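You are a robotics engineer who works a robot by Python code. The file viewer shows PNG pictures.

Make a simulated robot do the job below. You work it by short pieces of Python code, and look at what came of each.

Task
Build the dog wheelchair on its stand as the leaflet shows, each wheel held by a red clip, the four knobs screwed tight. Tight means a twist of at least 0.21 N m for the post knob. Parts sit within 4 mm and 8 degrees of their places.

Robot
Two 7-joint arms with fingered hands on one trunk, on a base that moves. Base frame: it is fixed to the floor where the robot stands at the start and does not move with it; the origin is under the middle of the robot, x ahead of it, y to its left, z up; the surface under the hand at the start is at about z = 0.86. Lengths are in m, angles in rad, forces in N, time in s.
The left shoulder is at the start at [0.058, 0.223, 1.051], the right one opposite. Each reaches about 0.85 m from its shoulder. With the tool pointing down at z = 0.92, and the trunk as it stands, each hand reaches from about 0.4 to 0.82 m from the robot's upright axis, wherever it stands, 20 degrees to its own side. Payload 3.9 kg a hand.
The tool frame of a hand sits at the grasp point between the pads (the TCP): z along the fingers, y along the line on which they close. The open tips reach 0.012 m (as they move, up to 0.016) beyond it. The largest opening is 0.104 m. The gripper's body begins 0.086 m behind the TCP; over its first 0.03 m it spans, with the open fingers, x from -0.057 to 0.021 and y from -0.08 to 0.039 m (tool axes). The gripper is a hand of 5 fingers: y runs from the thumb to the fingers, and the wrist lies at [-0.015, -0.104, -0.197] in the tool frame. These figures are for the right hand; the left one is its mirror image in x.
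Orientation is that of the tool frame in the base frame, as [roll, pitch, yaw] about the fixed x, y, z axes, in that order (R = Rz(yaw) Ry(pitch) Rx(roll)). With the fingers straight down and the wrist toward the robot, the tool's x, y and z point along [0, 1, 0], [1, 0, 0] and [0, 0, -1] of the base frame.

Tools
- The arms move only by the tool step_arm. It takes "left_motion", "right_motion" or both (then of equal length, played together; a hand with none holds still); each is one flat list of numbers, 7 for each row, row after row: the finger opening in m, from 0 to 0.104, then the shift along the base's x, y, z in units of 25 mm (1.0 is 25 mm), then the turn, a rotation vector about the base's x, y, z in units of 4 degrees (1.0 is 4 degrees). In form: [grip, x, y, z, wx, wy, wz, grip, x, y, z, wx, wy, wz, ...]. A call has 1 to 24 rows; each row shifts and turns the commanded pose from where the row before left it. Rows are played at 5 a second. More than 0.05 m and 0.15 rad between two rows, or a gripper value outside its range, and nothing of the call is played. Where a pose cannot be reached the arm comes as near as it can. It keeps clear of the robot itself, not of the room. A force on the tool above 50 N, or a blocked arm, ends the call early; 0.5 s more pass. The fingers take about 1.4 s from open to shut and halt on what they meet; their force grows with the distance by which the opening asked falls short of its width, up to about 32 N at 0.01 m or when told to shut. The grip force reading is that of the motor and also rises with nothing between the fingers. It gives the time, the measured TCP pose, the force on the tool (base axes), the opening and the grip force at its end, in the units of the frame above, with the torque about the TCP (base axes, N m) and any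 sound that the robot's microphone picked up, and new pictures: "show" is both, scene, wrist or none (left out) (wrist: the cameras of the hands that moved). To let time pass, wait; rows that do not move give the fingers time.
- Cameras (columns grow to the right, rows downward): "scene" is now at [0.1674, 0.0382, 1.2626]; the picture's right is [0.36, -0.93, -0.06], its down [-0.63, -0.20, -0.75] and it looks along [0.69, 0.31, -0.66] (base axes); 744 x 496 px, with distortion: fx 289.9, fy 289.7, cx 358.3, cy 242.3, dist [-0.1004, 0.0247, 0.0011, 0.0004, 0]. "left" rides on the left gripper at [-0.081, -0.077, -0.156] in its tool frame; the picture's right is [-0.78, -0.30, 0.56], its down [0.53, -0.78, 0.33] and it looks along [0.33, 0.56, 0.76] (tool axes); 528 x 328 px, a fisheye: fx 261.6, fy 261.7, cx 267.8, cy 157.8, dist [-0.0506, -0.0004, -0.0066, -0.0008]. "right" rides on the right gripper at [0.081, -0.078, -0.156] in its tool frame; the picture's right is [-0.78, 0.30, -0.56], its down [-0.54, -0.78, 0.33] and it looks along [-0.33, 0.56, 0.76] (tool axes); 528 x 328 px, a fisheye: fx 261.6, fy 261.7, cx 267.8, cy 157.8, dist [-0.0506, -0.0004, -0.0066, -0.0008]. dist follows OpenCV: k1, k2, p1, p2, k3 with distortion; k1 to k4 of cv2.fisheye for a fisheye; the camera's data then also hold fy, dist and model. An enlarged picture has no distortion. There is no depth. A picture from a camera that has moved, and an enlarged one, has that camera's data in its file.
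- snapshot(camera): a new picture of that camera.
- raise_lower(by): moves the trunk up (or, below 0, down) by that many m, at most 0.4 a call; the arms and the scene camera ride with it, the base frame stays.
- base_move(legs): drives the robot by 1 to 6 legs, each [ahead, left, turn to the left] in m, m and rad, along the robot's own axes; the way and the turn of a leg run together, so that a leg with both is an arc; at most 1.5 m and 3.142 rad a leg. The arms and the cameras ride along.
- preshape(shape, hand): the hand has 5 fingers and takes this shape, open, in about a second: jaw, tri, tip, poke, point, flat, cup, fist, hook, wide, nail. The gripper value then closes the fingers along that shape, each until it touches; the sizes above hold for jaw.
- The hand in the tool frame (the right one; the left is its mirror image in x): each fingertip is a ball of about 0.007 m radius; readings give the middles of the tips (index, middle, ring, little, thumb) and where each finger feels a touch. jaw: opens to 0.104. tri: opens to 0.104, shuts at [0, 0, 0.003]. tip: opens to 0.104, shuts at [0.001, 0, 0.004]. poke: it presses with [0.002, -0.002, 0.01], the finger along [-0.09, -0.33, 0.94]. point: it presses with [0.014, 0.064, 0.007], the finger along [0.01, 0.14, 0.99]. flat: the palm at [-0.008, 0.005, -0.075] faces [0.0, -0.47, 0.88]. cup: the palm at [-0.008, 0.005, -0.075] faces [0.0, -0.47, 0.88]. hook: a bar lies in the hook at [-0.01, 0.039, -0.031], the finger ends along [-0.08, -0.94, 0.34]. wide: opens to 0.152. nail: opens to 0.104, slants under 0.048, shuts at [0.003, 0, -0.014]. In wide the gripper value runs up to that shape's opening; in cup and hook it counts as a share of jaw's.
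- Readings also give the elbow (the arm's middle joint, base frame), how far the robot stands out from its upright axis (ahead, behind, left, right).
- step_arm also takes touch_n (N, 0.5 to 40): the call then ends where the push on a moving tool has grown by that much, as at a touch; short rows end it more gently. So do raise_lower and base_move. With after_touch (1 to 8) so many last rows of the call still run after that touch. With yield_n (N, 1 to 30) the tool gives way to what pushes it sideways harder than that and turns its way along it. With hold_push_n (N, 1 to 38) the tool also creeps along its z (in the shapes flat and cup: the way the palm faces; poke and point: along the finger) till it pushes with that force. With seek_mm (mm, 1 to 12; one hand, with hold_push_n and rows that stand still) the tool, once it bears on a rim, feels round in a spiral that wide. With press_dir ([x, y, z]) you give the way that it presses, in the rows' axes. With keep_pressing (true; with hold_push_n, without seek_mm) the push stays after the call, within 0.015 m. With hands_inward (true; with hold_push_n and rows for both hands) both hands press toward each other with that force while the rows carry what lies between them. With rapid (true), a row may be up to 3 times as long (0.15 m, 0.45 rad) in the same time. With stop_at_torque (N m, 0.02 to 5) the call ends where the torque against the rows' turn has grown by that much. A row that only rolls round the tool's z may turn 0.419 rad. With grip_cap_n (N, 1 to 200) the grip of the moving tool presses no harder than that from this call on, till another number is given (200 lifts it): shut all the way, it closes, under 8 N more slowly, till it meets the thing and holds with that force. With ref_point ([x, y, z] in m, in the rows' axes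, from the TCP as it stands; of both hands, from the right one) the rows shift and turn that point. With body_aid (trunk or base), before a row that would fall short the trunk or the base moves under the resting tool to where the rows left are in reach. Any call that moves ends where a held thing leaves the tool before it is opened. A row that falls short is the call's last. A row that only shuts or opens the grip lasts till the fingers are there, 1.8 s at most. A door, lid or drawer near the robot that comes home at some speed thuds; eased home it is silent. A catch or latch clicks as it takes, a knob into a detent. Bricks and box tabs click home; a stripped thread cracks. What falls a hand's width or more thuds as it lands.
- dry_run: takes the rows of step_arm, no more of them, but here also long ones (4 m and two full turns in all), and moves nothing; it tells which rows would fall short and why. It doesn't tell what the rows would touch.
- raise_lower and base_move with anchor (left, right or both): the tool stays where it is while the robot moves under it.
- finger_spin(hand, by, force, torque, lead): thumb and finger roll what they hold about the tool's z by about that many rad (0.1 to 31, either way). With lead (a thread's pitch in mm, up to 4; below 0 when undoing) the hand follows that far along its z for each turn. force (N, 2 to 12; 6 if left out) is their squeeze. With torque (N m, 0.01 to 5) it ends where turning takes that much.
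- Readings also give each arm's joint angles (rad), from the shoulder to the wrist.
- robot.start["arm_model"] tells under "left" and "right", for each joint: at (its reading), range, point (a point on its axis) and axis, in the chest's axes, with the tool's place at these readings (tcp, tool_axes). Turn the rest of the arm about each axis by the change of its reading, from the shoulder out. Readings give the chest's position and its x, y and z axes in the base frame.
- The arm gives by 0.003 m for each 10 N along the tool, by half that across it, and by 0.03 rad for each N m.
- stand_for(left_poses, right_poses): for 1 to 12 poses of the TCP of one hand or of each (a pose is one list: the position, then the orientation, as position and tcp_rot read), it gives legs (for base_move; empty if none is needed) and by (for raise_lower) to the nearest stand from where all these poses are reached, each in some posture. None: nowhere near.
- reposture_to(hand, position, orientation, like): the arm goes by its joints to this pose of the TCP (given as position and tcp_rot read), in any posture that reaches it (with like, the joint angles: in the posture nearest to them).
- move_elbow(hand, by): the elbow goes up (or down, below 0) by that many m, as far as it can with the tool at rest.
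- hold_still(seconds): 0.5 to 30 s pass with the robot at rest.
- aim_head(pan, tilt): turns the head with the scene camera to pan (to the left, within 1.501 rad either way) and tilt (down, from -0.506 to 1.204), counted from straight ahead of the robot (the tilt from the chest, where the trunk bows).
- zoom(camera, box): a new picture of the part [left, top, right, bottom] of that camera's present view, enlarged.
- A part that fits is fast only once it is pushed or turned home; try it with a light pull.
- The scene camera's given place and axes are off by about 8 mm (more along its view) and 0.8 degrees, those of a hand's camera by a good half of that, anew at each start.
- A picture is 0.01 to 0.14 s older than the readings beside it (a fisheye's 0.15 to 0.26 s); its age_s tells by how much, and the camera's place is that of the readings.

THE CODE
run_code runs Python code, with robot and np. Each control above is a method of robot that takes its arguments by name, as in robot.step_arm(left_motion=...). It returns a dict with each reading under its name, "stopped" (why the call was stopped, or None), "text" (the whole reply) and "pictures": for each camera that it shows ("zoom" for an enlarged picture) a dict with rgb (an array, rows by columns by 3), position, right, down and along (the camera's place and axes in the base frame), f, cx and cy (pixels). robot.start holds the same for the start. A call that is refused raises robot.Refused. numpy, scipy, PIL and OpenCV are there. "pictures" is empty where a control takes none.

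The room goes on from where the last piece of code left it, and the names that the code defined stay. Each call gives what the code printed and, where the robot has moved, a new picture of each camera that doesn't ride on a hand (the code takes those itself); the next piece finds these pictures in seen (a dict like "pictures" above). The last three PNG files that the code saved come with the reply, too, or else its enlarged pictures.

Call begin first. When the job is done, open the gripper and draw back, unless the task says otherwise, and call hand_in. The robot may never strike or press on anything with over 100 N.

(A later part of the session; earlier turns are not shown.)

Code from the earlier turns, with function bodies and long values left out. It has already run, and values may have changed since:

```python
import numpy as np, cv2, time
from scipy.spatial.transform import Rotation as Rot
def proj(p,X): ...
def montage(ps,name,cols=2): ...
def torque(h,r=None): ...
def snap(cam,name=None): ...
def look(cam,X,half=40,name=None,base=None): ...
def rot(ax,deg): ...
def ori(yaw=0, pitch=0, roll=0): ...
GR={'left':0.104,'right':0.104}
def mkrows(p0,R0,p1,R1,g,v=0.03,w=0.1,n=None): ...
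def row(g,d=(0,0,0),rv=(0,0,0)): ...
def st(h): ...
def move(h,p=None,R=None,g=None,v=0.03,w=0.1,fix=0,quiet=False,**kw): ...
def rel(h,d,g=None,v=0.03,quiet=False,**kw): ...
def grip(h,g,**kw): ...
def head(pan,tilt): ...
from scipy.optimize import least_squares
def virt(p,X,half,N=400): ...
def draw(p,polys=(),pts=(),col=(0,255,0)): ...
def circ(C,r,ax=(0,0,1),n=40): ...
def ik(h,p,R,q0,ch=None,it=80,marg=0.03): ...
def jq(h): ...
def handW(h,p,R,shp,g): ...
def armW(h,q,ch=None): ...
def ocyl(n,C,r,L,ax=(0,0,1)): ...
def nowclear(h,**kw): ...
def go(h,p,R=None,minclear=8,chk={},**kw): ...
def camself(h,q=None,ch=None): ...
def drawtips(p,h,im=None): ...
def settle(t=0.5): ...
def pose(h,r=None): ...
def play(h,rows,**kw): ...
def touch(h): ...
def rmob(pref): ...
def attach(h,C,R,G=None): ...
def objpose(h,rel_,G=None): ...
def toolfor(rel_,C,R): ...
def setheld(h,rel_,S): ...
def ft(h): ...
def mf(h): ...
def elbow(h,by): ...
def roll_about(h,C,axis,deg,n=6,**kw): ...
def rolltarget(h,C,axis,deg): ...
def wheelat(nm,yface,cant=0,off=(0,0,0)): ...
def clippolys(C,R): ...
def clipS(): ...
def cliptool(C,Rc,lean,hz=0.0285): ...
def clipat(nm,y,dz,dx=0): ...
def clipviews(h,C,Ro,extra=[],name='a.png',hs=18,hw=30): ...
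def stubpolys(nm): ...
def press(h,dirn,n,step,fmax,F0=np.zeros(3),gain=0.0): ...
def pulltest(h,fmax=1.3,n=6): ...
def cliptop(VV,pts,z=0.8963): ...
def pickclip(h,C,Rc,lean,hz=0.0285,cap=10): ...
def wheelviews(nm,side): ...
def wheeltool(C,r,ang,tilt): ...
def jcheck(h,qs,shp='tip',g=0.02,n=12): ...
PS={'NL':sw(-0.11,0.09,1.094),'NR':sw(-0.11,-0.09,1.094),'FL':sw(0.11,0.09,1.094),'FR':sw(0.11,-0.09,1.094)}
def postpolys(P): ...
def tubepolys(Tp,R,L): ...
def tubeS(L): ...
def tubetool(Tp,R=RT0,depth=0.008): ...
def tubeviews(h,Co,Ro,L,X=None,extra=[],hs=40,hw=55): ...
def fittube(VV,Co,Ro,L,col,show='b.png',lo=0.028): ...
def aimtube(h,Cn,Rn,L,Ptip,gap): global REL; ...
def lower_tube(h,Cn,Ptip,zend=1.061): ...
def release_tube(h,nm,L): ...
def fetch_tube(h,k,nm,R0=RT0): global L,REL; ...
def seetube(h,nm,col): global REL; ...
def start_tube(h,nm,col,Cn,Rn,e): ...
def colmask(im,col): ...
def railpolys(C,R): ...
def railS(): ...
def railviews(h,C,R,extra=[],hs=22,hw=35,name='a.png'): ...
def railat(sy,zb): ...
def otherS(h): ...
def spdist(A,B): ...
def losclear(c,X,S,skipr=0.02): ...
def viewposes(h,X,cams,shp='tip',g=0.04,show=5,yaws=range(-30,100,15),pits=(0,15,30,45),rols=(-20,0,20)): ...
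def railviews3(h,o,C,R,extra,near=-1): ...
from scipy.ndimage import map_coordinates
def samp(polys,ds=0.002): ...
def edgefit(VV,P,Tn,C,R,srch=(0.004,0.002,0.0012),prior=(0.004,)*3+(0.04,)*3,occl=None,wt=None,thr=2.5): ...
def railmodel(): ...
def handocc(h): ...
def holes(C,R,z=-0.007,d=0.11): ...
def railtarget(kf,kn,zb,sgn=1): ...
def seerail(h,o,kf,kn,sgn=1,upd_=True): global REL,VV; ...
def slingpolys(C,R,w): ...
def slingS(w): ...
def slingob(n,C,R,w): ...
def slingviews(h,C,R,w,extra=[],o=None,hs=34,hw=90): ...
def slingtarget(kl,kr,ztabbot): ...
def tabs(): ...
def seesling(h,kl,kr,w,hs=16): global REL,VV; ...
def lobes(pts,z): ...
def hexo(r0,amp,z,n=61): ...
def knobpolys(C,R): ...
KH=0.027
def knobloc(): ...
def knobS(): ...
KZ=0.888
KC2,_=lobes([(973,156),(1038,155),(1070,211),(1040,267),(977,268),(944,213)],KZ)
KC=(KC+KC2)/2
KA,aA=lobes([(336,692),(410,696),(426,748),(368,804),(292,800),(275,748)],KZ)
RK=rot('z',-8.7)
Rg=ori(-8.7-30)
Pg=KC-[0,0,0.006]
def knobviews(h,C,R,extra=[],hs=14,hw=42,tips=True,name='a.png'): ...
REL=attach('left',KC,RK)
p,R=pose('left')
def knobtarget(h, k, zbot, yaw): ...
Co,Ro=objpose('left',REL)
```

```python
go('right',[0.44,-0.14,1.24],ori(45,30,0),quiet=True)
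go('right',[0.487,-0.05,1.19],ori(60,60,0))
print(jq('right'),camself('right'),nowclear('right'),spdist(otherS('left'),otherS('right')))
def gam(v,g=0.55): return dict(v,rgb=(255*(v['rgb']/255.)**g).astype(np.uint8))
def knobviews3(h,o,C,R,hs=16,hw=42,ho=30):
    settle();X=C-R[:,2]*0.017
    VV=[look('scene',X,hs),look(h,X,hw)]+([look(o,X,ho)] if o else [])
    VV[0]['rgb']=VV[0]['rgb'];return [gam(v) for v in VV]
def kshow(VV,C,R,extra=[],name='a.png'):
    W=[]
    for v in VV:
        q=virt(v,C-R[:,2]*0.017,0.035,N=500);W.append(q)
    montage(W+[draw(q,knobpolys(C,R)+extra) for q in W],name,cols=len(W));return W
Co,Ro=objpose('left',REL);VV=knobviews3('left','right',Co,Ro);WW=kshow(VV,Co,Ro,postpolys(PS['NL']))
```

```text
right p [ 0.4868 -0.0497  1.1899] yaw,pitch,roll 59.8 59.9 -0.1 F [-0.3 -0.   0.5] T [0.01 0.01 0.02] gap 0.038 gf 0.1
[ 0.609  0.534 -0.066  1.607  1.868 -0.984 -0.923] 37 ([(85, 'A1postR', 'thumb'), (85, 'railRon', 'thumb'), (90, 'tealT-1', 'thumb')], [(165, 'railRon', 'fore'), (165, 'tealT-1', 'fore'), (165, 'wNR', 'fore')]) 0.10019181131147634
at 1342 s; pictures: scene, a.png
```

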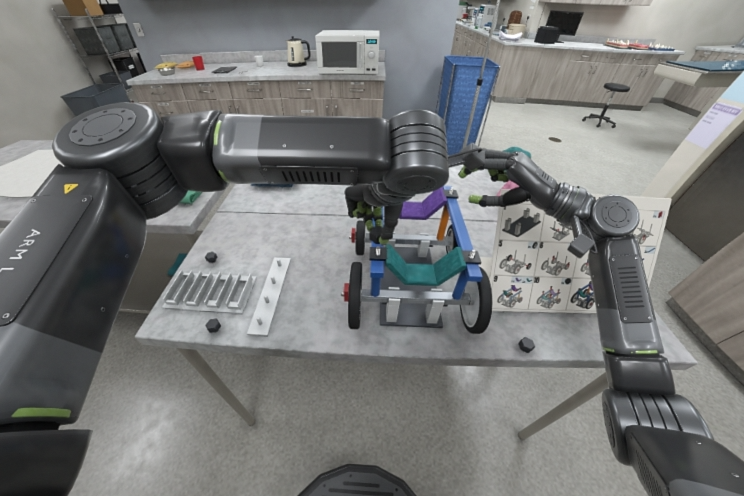

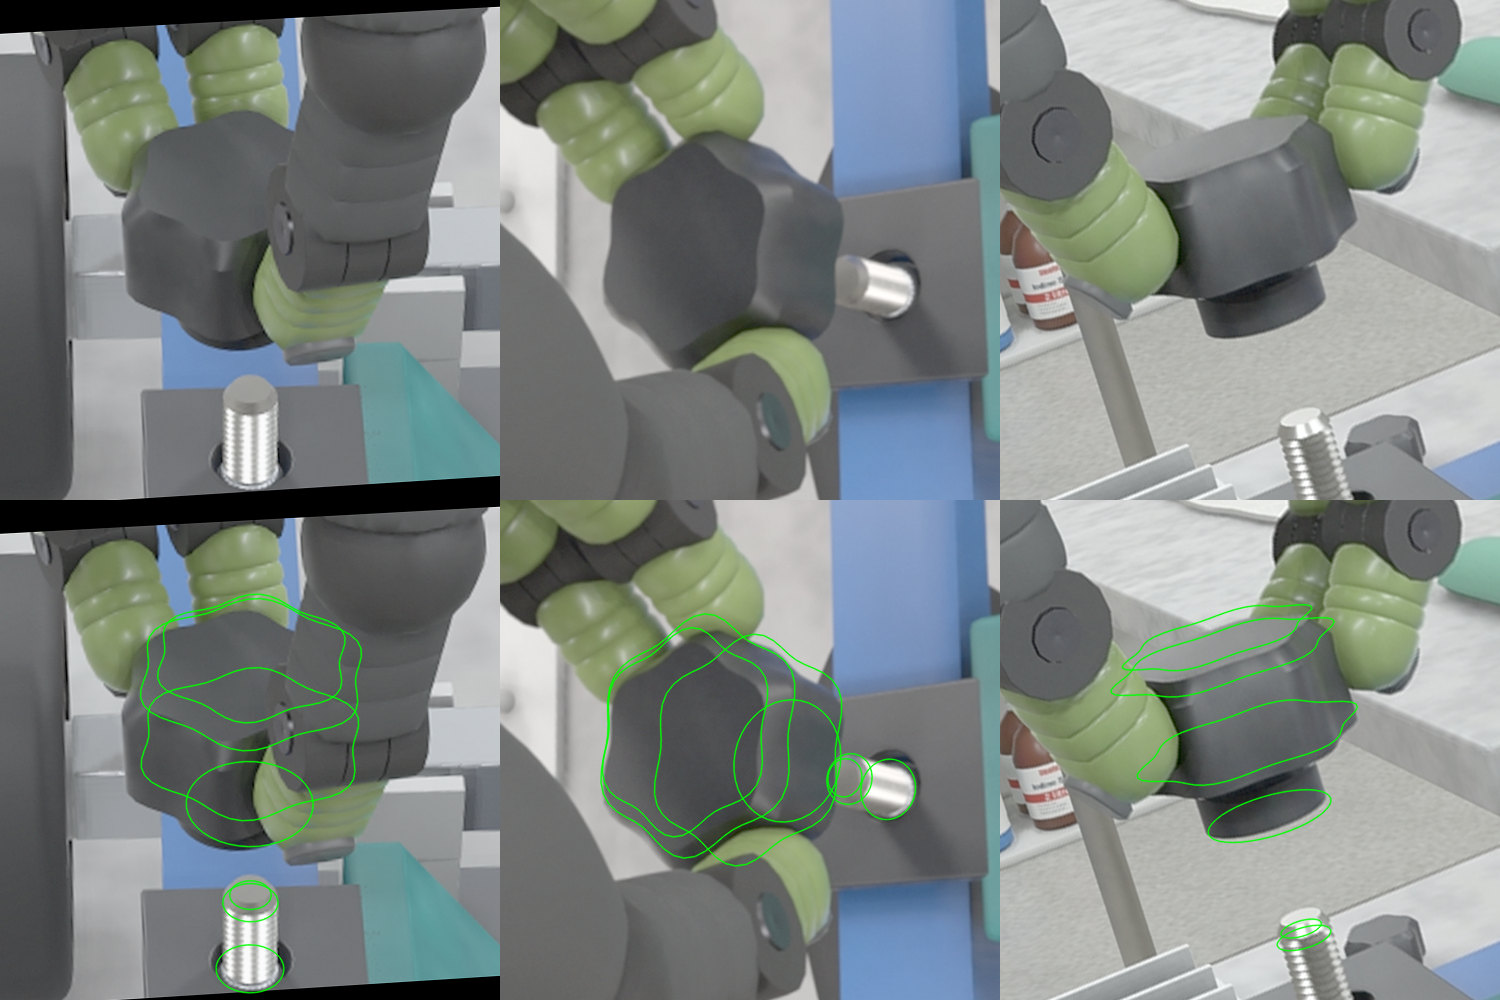

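```python
KD=dict(rt=0.0129,at=0.0009,rh=0.0153,ah=0.001,z1=0.0027,z2=0.0145,rb=0.009,KH=0.025)
def knobloc(D=None,n=61):
    D=D or KD;t=np.linspace(0,2*np.pi,n);cb=lambda z:np.c_[D['rb']*np.cos(t),D['rb']*np.sin(t),np.full(n,z)]
    return [hexo(D['rt'],D['at'],0,n),hexo(D['rh'],D['ah'],-D['z1'],n),hexo(D['rh'],D['ah'],-D['z2'],n),cb(-D['KH'])]
def knobgrid(D):
    a,b,c,d=knobloc(D,73);e=d.copy();e[:,2]=-D['z2']
    rings=[a,b]+[b+(c-b)*t for t in np.linspace(0,1,9)[1:]]+[e+(d-e)*t for t in np.linspace(0,1,8)]
    return np.array([r[:-1] for r in rings])
def knobsil(v,C,R,D):
    G=knobgrid(D);U=proj(v,C+G.reshape(-1,3)@R.T).reshape(*G.shape[:2],2);H,W_=v['rgb'].shape[:2];m=np.zeros((H,W_),np.uint8)
    for u in U: cv2.fillPoly(m,[np.round(u*16).astype(np.int32)],1,8,4)
    for u0,u1 in zip(U[:-1],U[1:]):
        for j in range(72): cv2.fillConvexPoly(m,np.round(np.array([u0[j],u0[(j+1)%72],u1[(j+1)%72],u1[j]])*16).astype(np.int32),1,8,4)
    dt=cv2.distanceTransform(m,cv2.DIST_L2,5);sd=dt-cv2.distanceTransform(1-m,cv2.DIST_L2,5);sd=cv2.GaussianBlur(sd,(0,0),2);gy,gx=np.gradient(sd)
    u=U.reshape(-1,2);d=map_coordinates(dt,[u[:,1],u[:,0]],order=1);n=np.c_[map_coordinates(gx,[u[:,1],u[:,0]],order=1),map_coordinates(gy,[u[:,1],u[:,0]],order=1)];n/=np.linalg.norm(n,axis=1)[:,None]+1e-9
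    sil=d<1.4
    t=np.roll(U[0],-1,0)-np.roll(U[0],1,0);t/=np.linalg.norm(t,axis=1)[:,None];topn=np.c_[-t[:,1],t[:,0]]
    top=np.zeros(len(u),bool);top[:72]=~sil[:72];n[:72][top[:72]]=topn[top[:72]]
    return np.nonzero(sil|top)[0],u,n
def greenmask(im):
    g=cv2.GaussianBlur(im,(0,0),1).astype(int);return (g[...,1]-g[...,2]>18)&(g[...,1]>g[...,0]+5)
def fitknob(WW,C,R,occl,free=(),srch=(0.0035,0.002,0.001),pri=(0.003,)*3+(0.1,)*3):
    C0,R0=C.copy(),R;x=np.zeros(6+len(free));G=[cv2.GaussianBlur(v['rgb'].astype(np.float32),(0,0),1.3) for v in WW]
    def ps(x):
        D=dict(KD)
        for k,d in zip(free,x[6:]): D[k]+=d
        Q=Rot.from_rotvec(x[3:6]).as_matrix()@R0;return C0+x[:3]+(Q-R0)@np.array([0,0,0.012]),Q,D
    for sr in srch:
        C,R,D=ps(x);X=C+knobgrid(D).reshape(-1,3)@R.T;DD=[]
        for v,g in zip(WW,G):
            idx,u,n=knobsil(v,C,R,D);idx=np.array([i for i in idx if losclear(v['position'],X[i],occl,0.005)>0.0005 and np.linalg.norm(occl[:,:3]-X[i],axis=1).min()>0.006])
            sc=v['f']/np.linalg.norm(C-v['position']);m=int(sr*sc);s=np.arange(-m,m+1);U=u[idx,None,:]+n[idx,None,:]*s[None,:,None]
            I=np.stack([map_coordinates(g[...,c],[U[...,1],U[...,0]],order=1,mode='nearest') for c in range(3)],-1)
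            gr=np.linalg.norm(np.gradient(I,axis=1),axis=2);gr2=np.minimum(gr,14)*(1-0.3*np.abs(s)/m)+0.02*gr
            pk=np.zeros_like(gr,bool);pk[:,1:-1]=(gr[:,1:-1]>=gr[:,:-2])&(gr[:,1:-1]>=gr[:,2:]);j=(gr2*pk).argmax(1);k=np.arange(len(idx));good=(gr[k,j]>2.0)&pk[k,j]
            DD.append((idx[good],(u[idx]+n[idx]*s[j][:,None])[good],n[idx][good],sc))
        def f(x):
            C,R,D=ps(x);X=C+knobgrid(D).reshape(-1,3)@R.T
            return np.concatenate([((proj(v,X[d[0]])-d[1])*d[2]).sum(1)/d[3]*1000 for v,d in zip(WW,DD)]+[x/np.r_[pri,[0.002]*len(free)]*0.5])
        s_=least_squares(f,x,x_scale=[0.001]*3+[0.01]*3+[0.001]*len(free),loss='cauchy',f_scale=sr*250);x=s_.x
    C,R,D=ps(x);print(' knob dC',(x[:3]*1000).round(1),'tilt',np.degrees(R[:2,2]).round(1),'dyaw %.1f'%np.degrees(x[5]),'n',[len(d[0]) for d in DD],'res',np.median(np.abs(s_.fun)).round(2),{k:round(D[k]*1000,1) for k in free})
    return C,R,D
KH=0.025
Cn,Rn,D_=fitknob(WW,Co+[0,0.002,-0.002],Ro,handocc('left'),free=('rt','at','rh','ah','z1','z2','rb','KH'))
KD=D_;KH=KD['KH'];WW=kshow(VV,Cn,Rn);print(Cn-Rn[:,2]*KH-PS['NL'])
```

```text
knob dC [-1.  -0.4  0. ] tilt [-1.2  1.3] dyaw -2.3 n [97, 96, 132] res 0.17 {'rt': np.float64(13.1), 'at': np.float64(0.8), 'rh': np.float64(15.7), 'ah': np.float64(1.1), 'z1': np.float64(3.3), 'z2': np.float64(16.0), 'rb': np.float64(9.4), 'KH': np.float64(24.6)}
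[-0.0003  0.0014  0.0181]
at 1342 s; pictures: a.png
```

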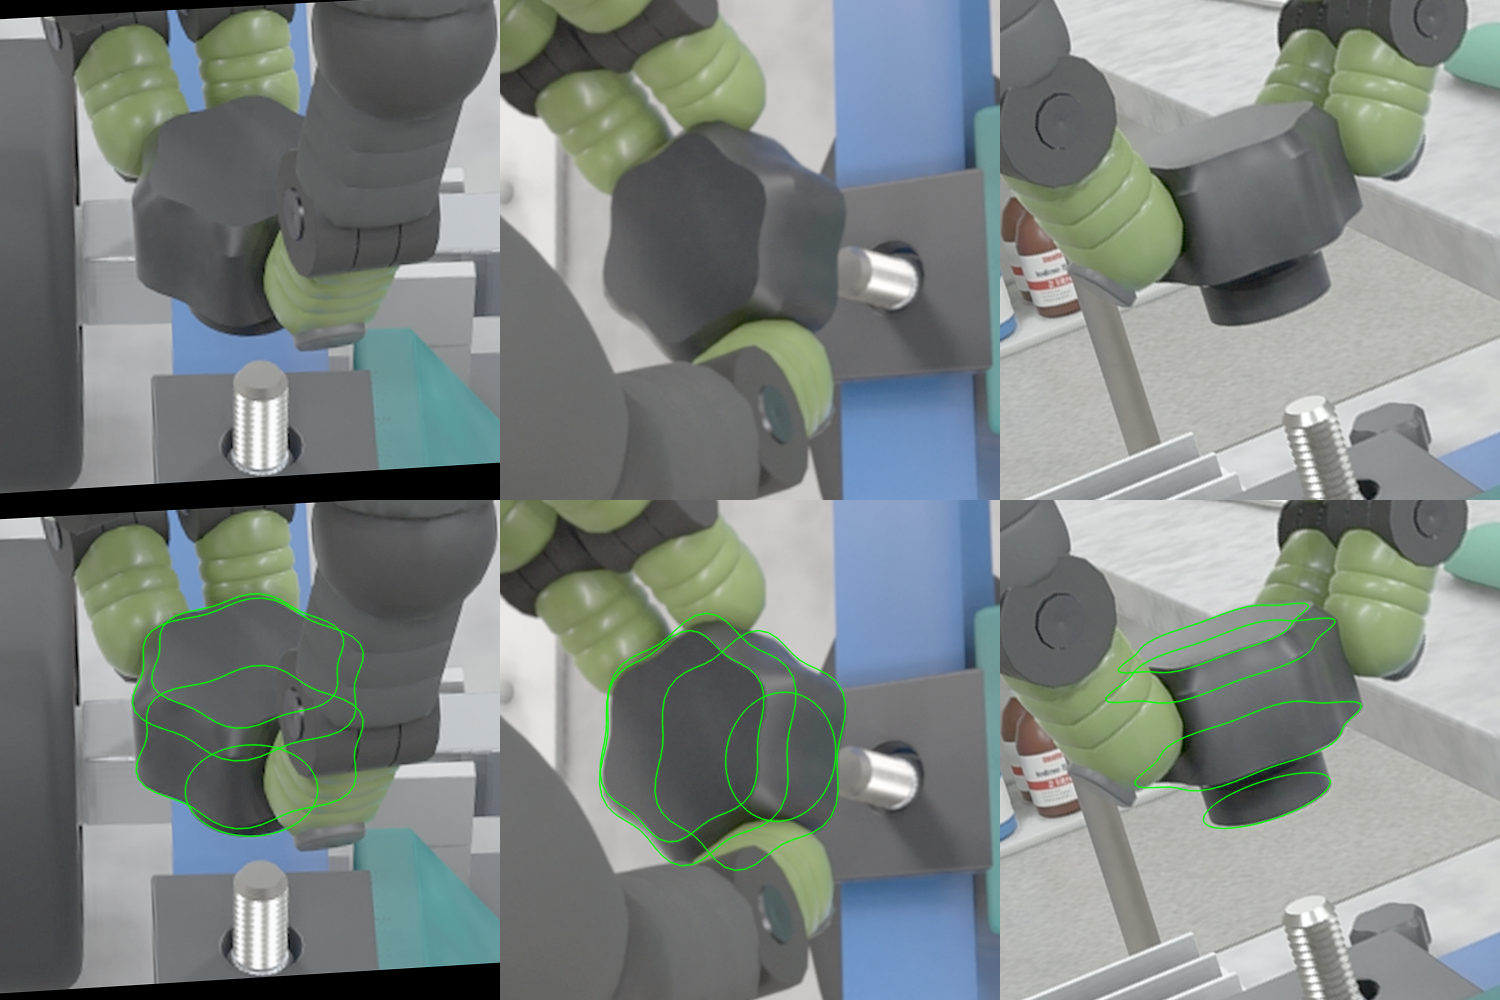

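```python
KD.update(rt=0.0129,rh=0.0154,rb=0.0091,z1=0.003,z2=0.016,KH=0.025);KH=0.025
for k in PS: PS[k][2]=1.0952
REL=attach('left',Cn,Rn)
def seeknob(h,o,k,upd_=True,**kw):
    global REL,VV,WW
    Co,Ro=objpose(h,REL);VV=knobviews3(h,o,Co,Ro,**kw);WW=kshow(VV,Co,Ro)
    Cn,Rn,_=fitknob(WW,Co,Ro,handocc(h),srch=(0.002,0.001),pri=(0.002,)*3+(0.04,)*3)
    e=Cn-Rn[:,2]*KH-PS[k];print(' mouth-tip',(e*1000).round(1),'F',mf(h),'T',torque(h).round(2))
    if upd_: REL=attach(h,Cn,Rn)
    WW=kshow(VV,Cn,Rn,postpolys(PS[k]));return Cn,Rn,e
move('left',*toolfor(REL,*knobtarget('left','NL',1.099,25)),v=0.005,quiet=True)
Cn,Rn,e=seeknob('left','right','NL')
```

```text
knob dC [ 0.2 -0.1  0.1] tilt [-0.4  0.2] dyaw 0.8 n [103, 103, 145] res 0.26 {}
 mouth-tip [ 0.2 -0.   3.8] F [ 0.08 -0.09 -0.25] T [ 0.    0.01 -0.05]
at 1343 s; pictures: scene, a.png
```

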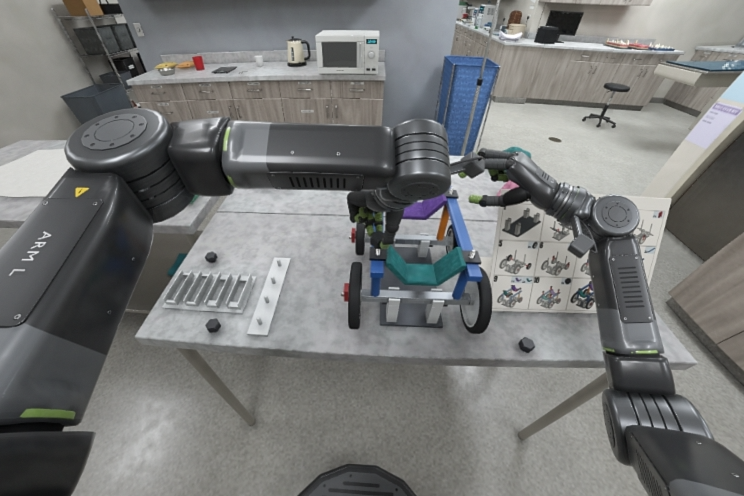

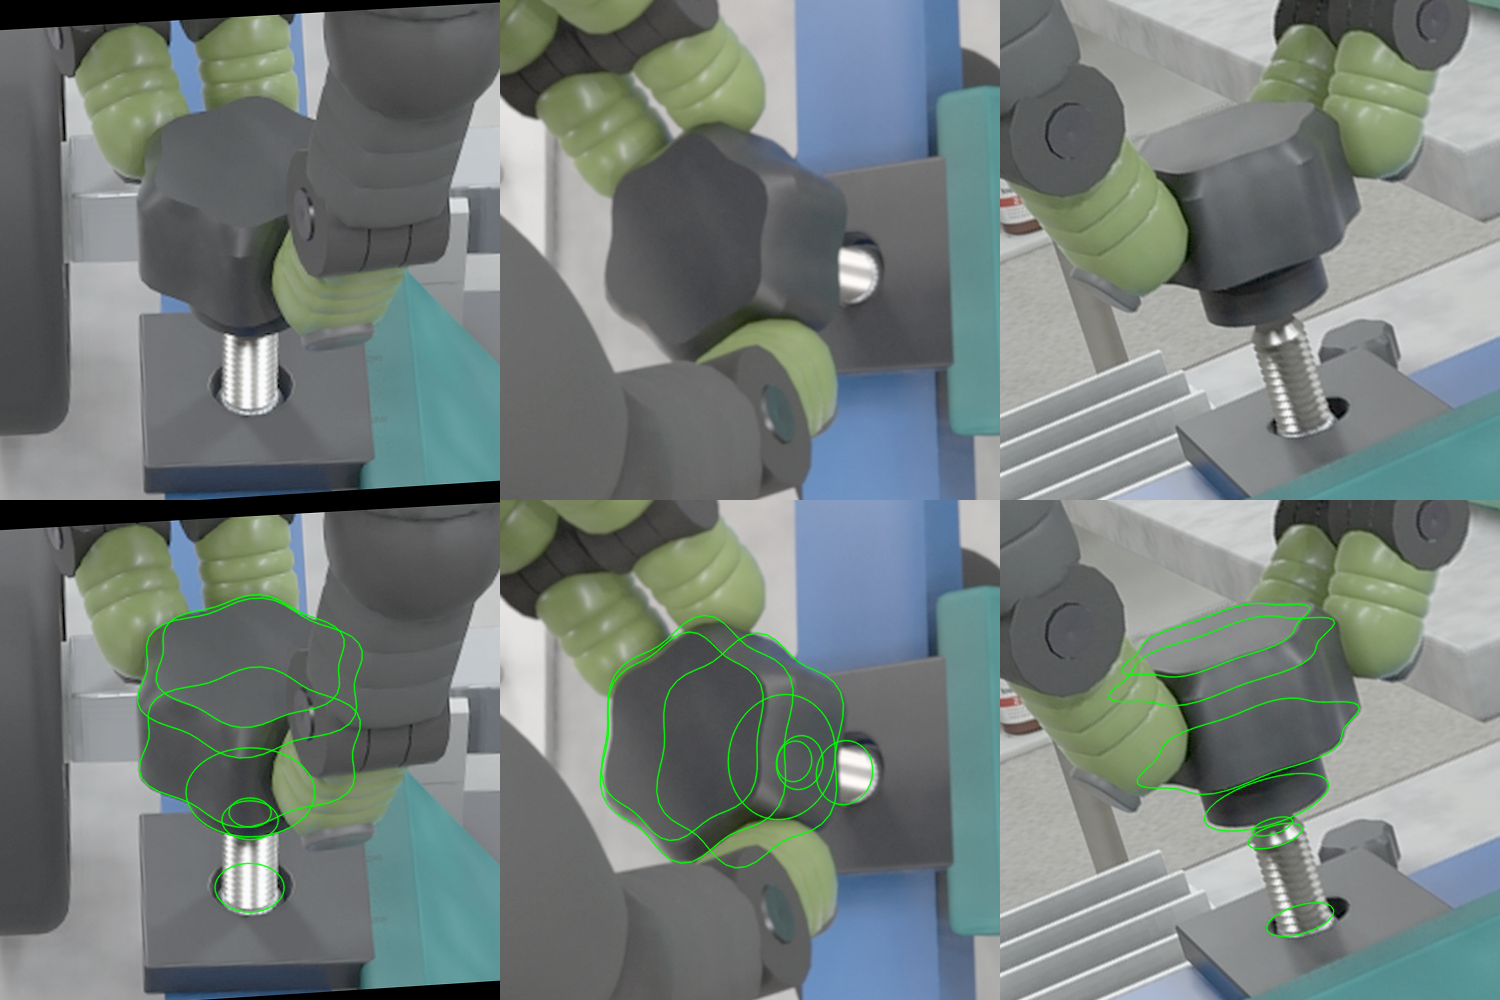

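```python
g=GR['left']
def sinkknob(h,k,n=18,fmax=1.5):
    g=GR[h]
    for i in range(n):
        F=mf(h);c=np.clip(np.where(np.abs(F[:2])>0.6,F[:2]*0.0002,0),-0.0004,0.0004)
        play(h,[row(g,(c[0],c[1],-0.001))]+[row(g)]*3);F=mf(h);C,R=objpose(h,REL);print('  depth %.1f'%(1000*(PS[k][2]-(C[2]-KH))),F)
        if F[2]>fmax: break
sinkknob('left','NL')
Cn,Rn,e=seeknob('left','right','NL');ft('left')
```

```text
depth -2.9 [ 0.02  0.07 -0.28]
  depth -1.9 [ 0.16  0.29 -0.52]
  depth -0.9 [ 0.25 -0.18 -0.41]
  depth -0.3 [-0.09  0.07  0.06]
  depth 0.8 [ 0.17  0.1  -0.03]
  depth 1.9 [ 0.04 -0.85  0.13]
  depth 2.9 [-0.57 -1.    0.18]
  depth 4.1 [ 0.26 -0.81  0.29]
  depth 5.0 [ 0.04  0.3  -0.23]
  depth 6.0 [-0.28  0.09 -0.53]
  depth 7.0 [-0.18  0.16 -0.42]
  depth 8.1 [-0.04  0.01 -0.26]
  depth 9.2 [-0.24 -1.11 -0.38]
  depth 10.1 [-0.72 -0.68  1.31]
  depth 10.8 [0.45 0.26 2.4 ]
 knob dC [0.1 0.4 0.6] tilt [-0.6 -0.1] dyaw -0.4 n [99, 105, 136] res 0.18 {}
 mouth-tip [ -0.1  -0.1 -10.2] F [ 0.5  -0.    1.92] T [ 0.01 -0.03 -0.02]
t 1358.5 I [-9.3 19.   4.4] M [ 9.3 19.   3.8] T [ -1.4 -20.    3.5] gf 10.1 F [0.8 0.5 2.7]
at 1359 s; pictures: scene, a.png
```

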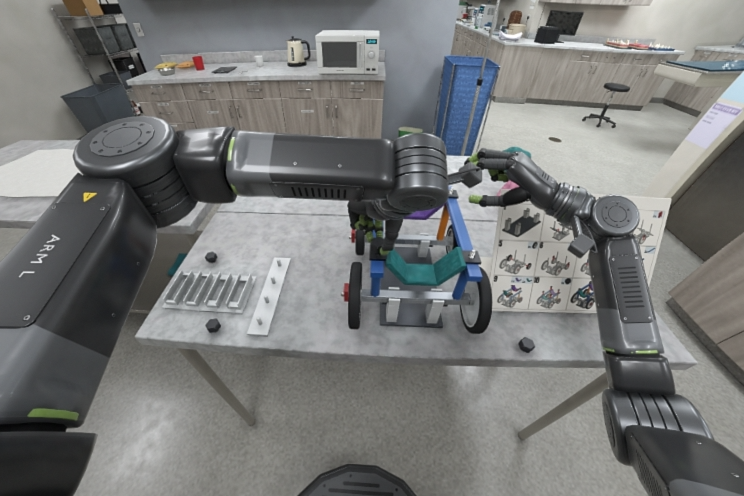

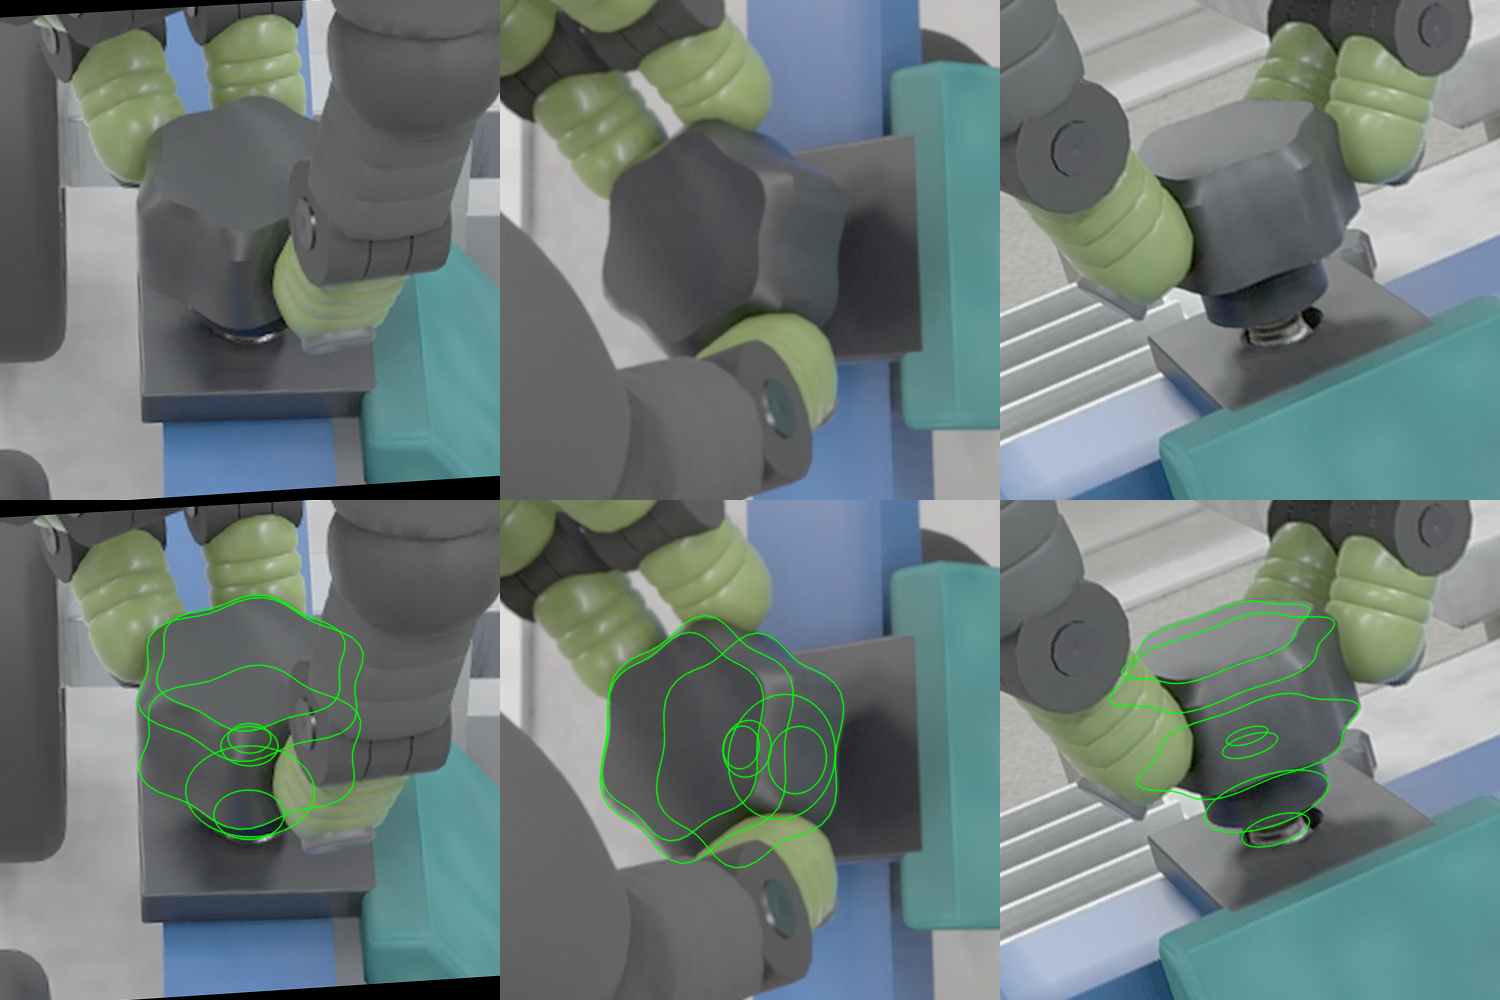

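```python
def yawof(h):
    R=pose(h)[1];return np.degrees(np.arctan2(R[1,1],R[0,1]))
def turnrows(h,ax,deg,dz=0,c=(0,0),step=7.5,g=None):
    g=GR[h] if g is None else g;n=int(np.ceil(abs(deg)/step-1e-6));v=np.r_[pose(h)[0][:2]-ax[:2],0];rows=[]
    for i in range(n):
        v2=rot('z',deg/n)@v;rows.append(row(g,v2-v+np.array([c[0],c[1],dz])/n,(0,0,deg/n)));v=v2
    return rows
def turn(h,k,deg,push=2.5,chunk=30,tmax=0.12,lead=0.00125):
    done=0
    while done<deg-1e-6:
        F=mf(h);F=np.array([0,0,push]) if F is None else F
        c=np.clip(np.where(np.abs(F[:2])>0.6,F[:2]*0.00025,0),-0.0006,0.0006);dz=np.clip((F[2]-push)*0.0003,-0.0007,0.0007)
        d=min(chunk,deg-done);r=play(h,turnrows(h,PS[k],-d,dz-lead*d/360,c)+[row(GR[h])]*3,stop_at_torque=tmax);done+=d
        print('  yaw %.0f z %.4f'%(yawof(h),pose(h)[0][2]),'F',mf(h),'Tz %.2f'%torque(h)[2])
        if r['stopped'] or torque(h)[2]>tmax: return False
    return True
P_,R_=pose('left');q,ok=ik('left',P_,ori(-95),jq('left'));print(ok,q,camself('left',q),spdist(np.vstack([handW('left',P_,ori(-95),'tri',0.03)[0],armW('left',q)[0]]),otherS('left')))
turn('left','NL',120)
print(jq('left'),camself('left'),nowclear('left'))
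Cn,Rn,e=seeknob('left','right','NL');ft('left')
```

```text
True [ 1.6179  0.4177 -1.5134  1.4166  2.0247 -1.1517 -0.7487] 36 0.10849019083064308
  yaw -5 z 1.1055 F [-0.02  0.37  2.93] Tz 0.01
  yaw -35 z 1.1056 F [-0.83 -0.74  1.79] Tz 0.03
  yaw -65 z 1.1054 F [ 0.22 -0.94  1.19] Tz 0.02
  yaw -95 z 1.1049 F [0.17 0.5  2.32] Tz 0.02
[ 1.557  0.424 -1.421  1.468  1.906 -1.183 -0.691] 37 ([(9, 'A1postL', 'tipT'), (12, 'tealS1', 'tipF'), (13, 'tealT1', 'tipF')], [(191, 'A1postL', 'fore'), (200, 'tealT1', 'fore'), (207, 'railLon', 'fore')])
 knob dC [ 0.8  0.  -0.3] tilt [-0.5 -0.1] dyaw 0.7 n [128, 105, 40] res 0.16 {}
 mouth-tip [  0.8  -0.1 -11.3] F [0.03 0.25 2.49] T [-0.02  0.04 -0.01]
t 1365.1 I [-7.8 18.1  4.2] M [ 7.4 19.5  2.9] T [ -0.6 -20.8   2.6] gf 9.6 F [0.2 0.  2.1]
at 1365 s; pictures: scene, a.png
```

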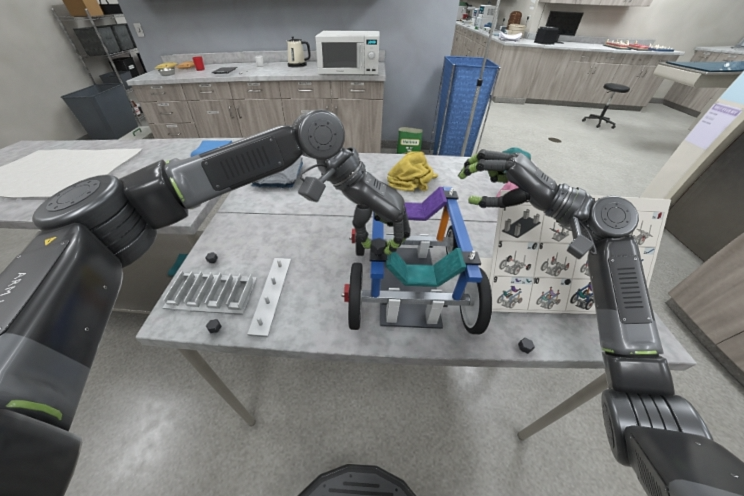

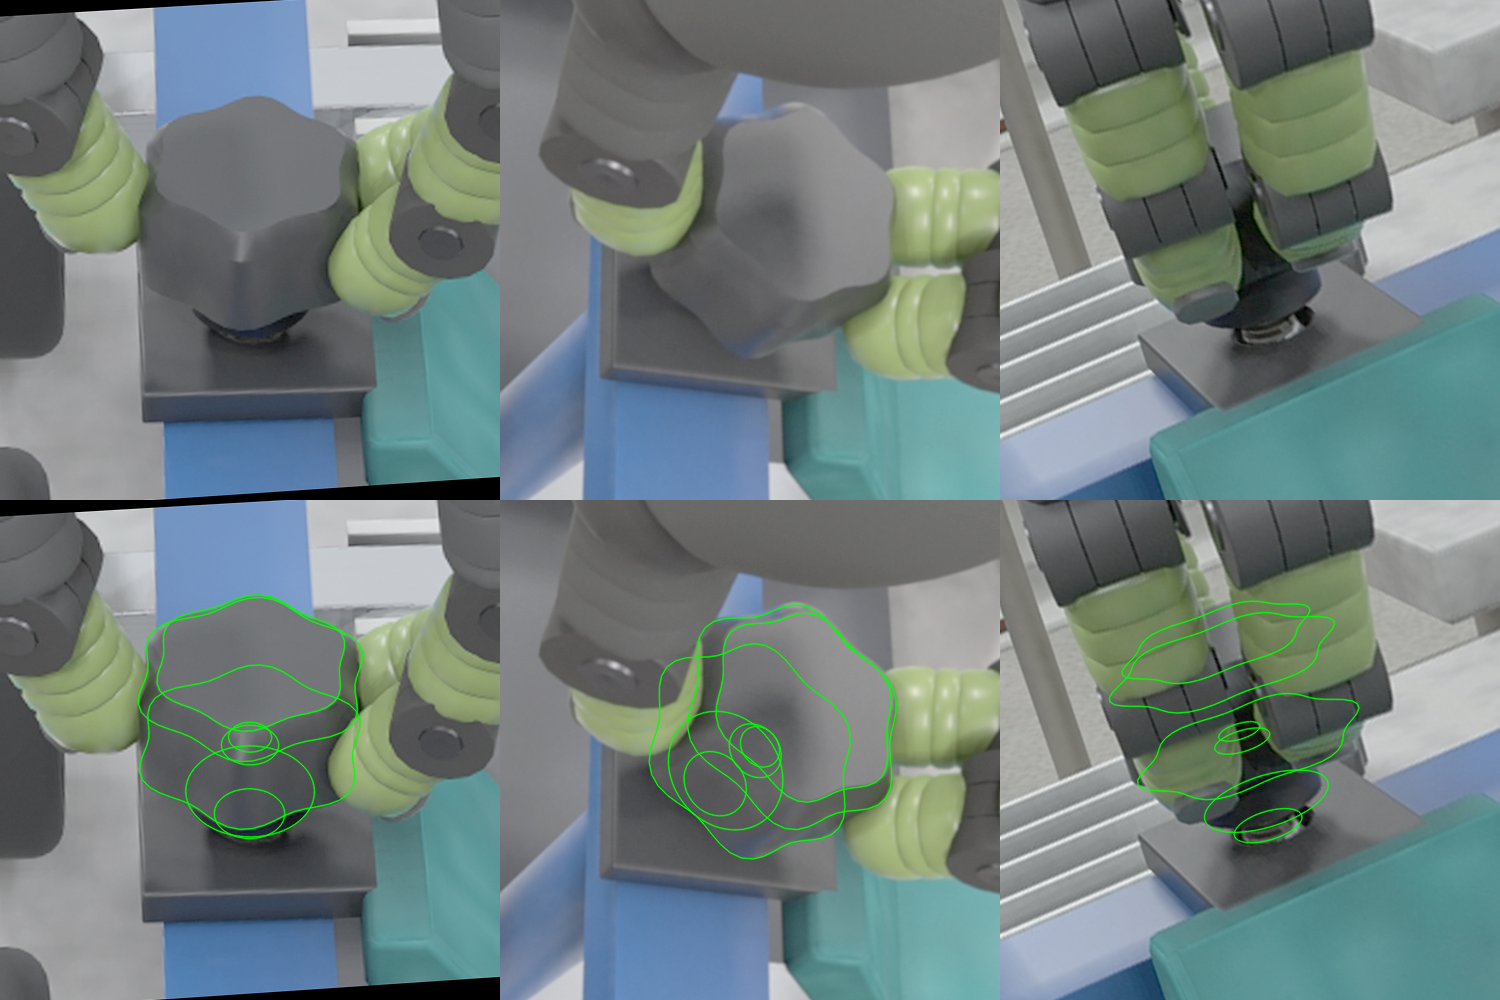

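```python
g=GR['left'];up=0
for i in range(4):
    play('left',[row(g,(0,0,0.0007))]+[row(g)]*3);up+=0.0007;F=mf('left');print(' pull',F)
    if F[2]<-1.5: break
play('left',[row(g,(0,0,-0.0007))]+[row(g)]*3);print(mf('left'))
def gapview(o,k,hs=20):
    X=PS[k]-[0,0,0.006];return virt(gam(look(o,X,hs)),X,0.026,N=370)
def regrip(h,k,back,cap=10,z=None):
    play(h,[row(0.046)]*2)
    p,R=pose(h);v=REL[0].copy()
    R1=ori(yawof(h)+back);p1=np.r_[PS[k][:2],p[2] if z is None else z]-np.r_[(R1@np.array([0,-0.0008,0]))[:2],0]
    play(h,mkrows(p,R,p1,R1,0.046,w=0.14));GV.append(gapview(OH,k))
    play(h,[row(0.034)],grip_cap_n=cap);play(h,[row(0.005)]*4,grip_cap_n=cap)
GV=[];OH='right'
for s in range(2):
    regrip('left','NL',120);st('left');print(mf('left'))
    if not turn('left','NL',120,push=2.0): break
GV.append(gapview('right','NL'));montage(GV,'a.png',cols=4)
```

```text
pull [-0.32  0.27  1.41]
 pull [-0.28 -1.08 -0.58]
 pull [-0.15 -0.51 -1.34]
 pull [-0.59 -0.36 -2.29]
[-0.31  0.25 -2.09]
left p [0.404  0.1186 1.1062] yaw,pitch,roll 25.2 0.1 0.1 F [ 0.1 -0.  -0.2] T [-0.04  0.03 -0.01] gap 0.0231 gf 7.1
[0.41 0.75 0.09]
  yaw -5 z 1.1057 F [0.46 1.27 0.2 ] Tz 0.04
  yaw -35 z 1.1051 F [ 0.71 -0.41  2.41] Tz 0.00
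  yaw -65 z 1.1053 F [1.03 0.61 2.96] Tz 0.01
  yaw -95 z 1.1056 F [ 0.9  -0.89  1.23] Tz 0.04
left p [0.4043 0.1176 1.1053] yaw,pitch,roll 25.2 -0.4 0.3 F [ 0.2  0.5 -0.3] T [ 0.04 -0.02  0.02] gap 0.0257 gf 10.6
[-0.42 -0.02  0.21]
  yaw -5 z 1.1047 F [-0.17  2.54  0.42] Tz -0.01
  yaw -35 z 1.1042 F [1.03 0.5  0.  ] Tz 0.04
  yaw -65 z 1.1038 F [0.68 2.04 2.45] Tz 0.05
  yaw -95 z 1.1040 F [0.98 0.6  2.73] Tz 0.06
at 1398 s; pictures: scene, a.png
```

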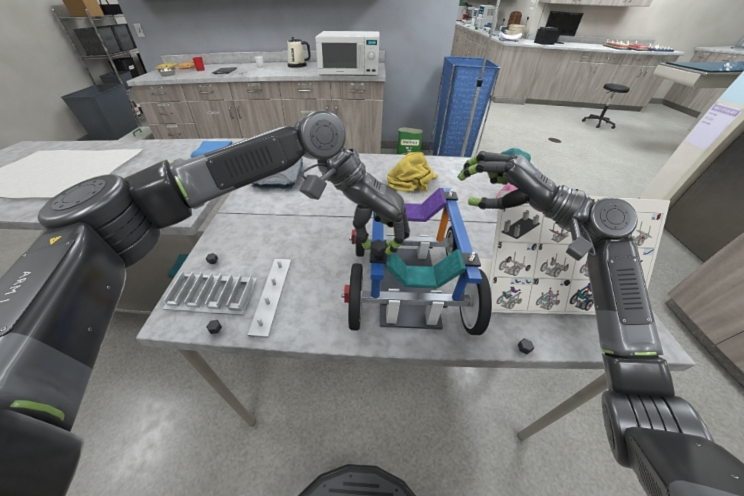

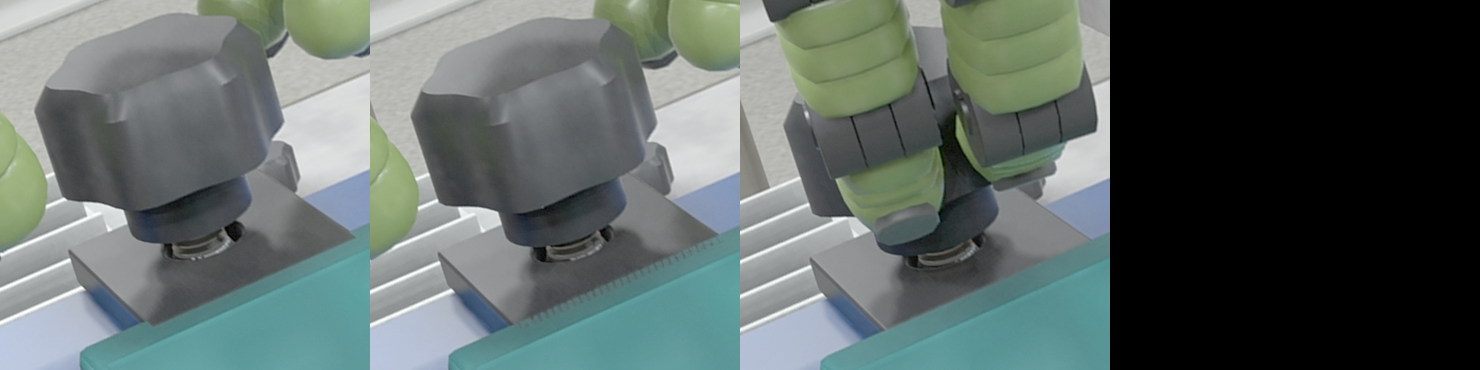

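```python
GV=[]
for s in range(4):
    regrip('left','NL',120)
    if not turn('left','NL',120,push=1.0,chunk=40): break
play('left',[row(0.046)]*2);GV.append(gapview('right','NL'));montage(GV,'a.png',cols=4)
```

```text
yaw -15 z 1.1026 F [-0.68 -0.14  0.01] Tz 0.03
  yaw -55 z 1.1020 F [-0.73  0.19 -0.03] Tz 0.02
  yaw -95 z 1.1016 F [ 0.51  0.27 -0.03] Tz 0.00
  yaw -15 z 1.1014 F [-0.91  0.21  0.12] Tz 0.05
  yaw -55 z 1.1008 F [0.3  1.35 2.01] Tz -0.02
  yaw -95 z 1.1007 F [0.58 0.34 0.63] Tz 0.00
  yaw -15 z 1.0998 F [-1.08  1.74  0.06] Tz 0.02
  yaw -55 z 1.0995 F [-0.18  1.66  0.09] Tz 0.01
  yaw -95 z 1.0992 F [ 0.39  2.1  -0.14] Tz 0.03
  yaw -15 z 1.0982 F [ 0.08  1.01 -0.07] Tz 0.02
  yaw -55 z 1.0976 F [0.98 0.09 0.13] Tz 0.03
  yaw -95 z 1.0973 F [0.9  0.09 1.78] Tz 0.03
at 1456 s; pictures: scene, a.png
```

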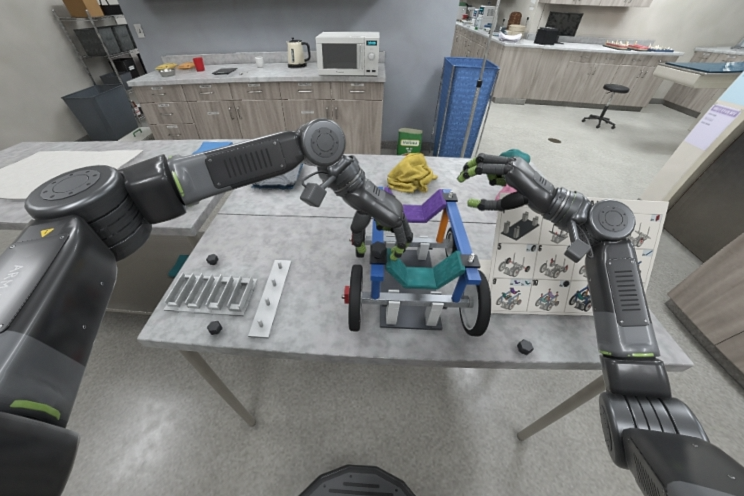

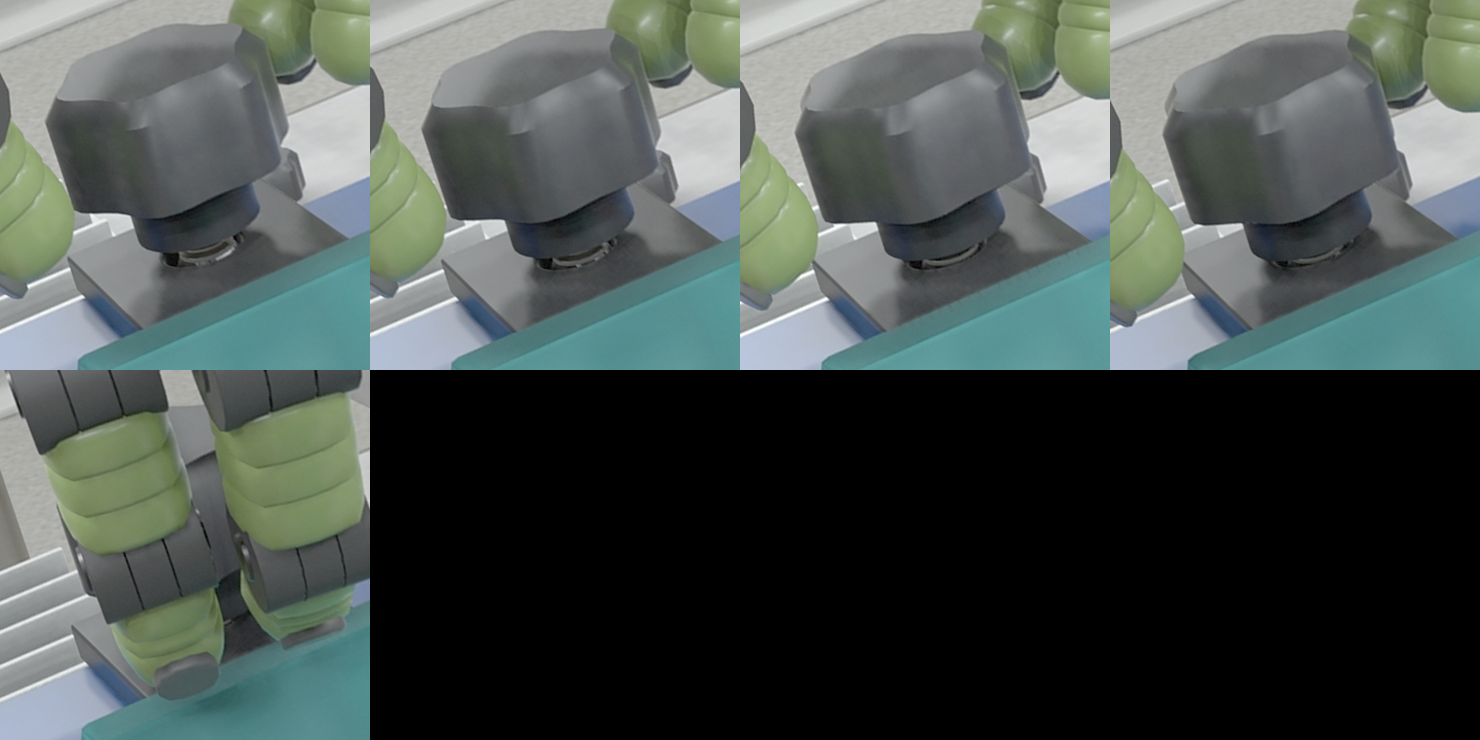

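```python
def swingback(h,k,yaw,z,g=0.046):
    play(h,[row(g)]*2);p,R=pose(h);R1=ori(yaw);p1=np.r_[PS[k][:2],z]-np.r_[(R1@np.array([0,-0.0008,0]))[:2],0]
    play(h,mkrows(p,R,p1,R1,g,w=0.14))
def knobstate(h,o,k,zguess,angs=(0,15,30,45),show=True,**kw):
    C=np.r_[PS[k][:2],zguess+KH];VV=knobviews3(h,o,C,np.eye(3),**kw);WW=kshow(VV,C,np.eye(3));best_=None
    import io,contextlib
    G=[np.linalg.norm(np.stack(np.gradient(cv2.GaussianBlur(w['rgb'].astype(np.float32).mean(2),(0,0),1.5))),axis=0) for w in WW];occ=handocc(h)
    for a in angs:
        with contextlib.redirect_stdout(io.StringIO()): Cn,Rn,_=fitknob(WW,C,rot('z',a),occ,srch=(0.002,0.001),pri=(0.001,0.001,0.003,0.003,0.003,0.2))
        sc=0
        for w,g_ in zip(WW,G):
            idx,u,n=knobsil(w,Cn,Rn,KD);sc+=np.minimum(map_coordinates(g_,[u[idx,1],u[idx,0]],order=1),6).mean()
        if best_ is None or sc>best_[0]: best_=(sc,Cn,Rn)
    _,Cn,Rn=best_;a=np.degrees(np.arctan2(Rn[1,0],Rn[0,0]))%60
    print(' knob bottom %.4f'%(Cn[2]-KH),'xy',((Cn-PS[k])[:2]*1000).round(1),'lobe angle %.1f'%a)
    if show: kshow(VV,Cn,Rn)
    return Cn,a
swingback('left','NL',25,1.103)
Cn,a=knobstate('left','right','NL',1.082)
```

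```text
knob bottom 1.0820 xy [ 0.  -0.9] lobe angle 10.5
at 1460 s; pictures: scene, a.png
```

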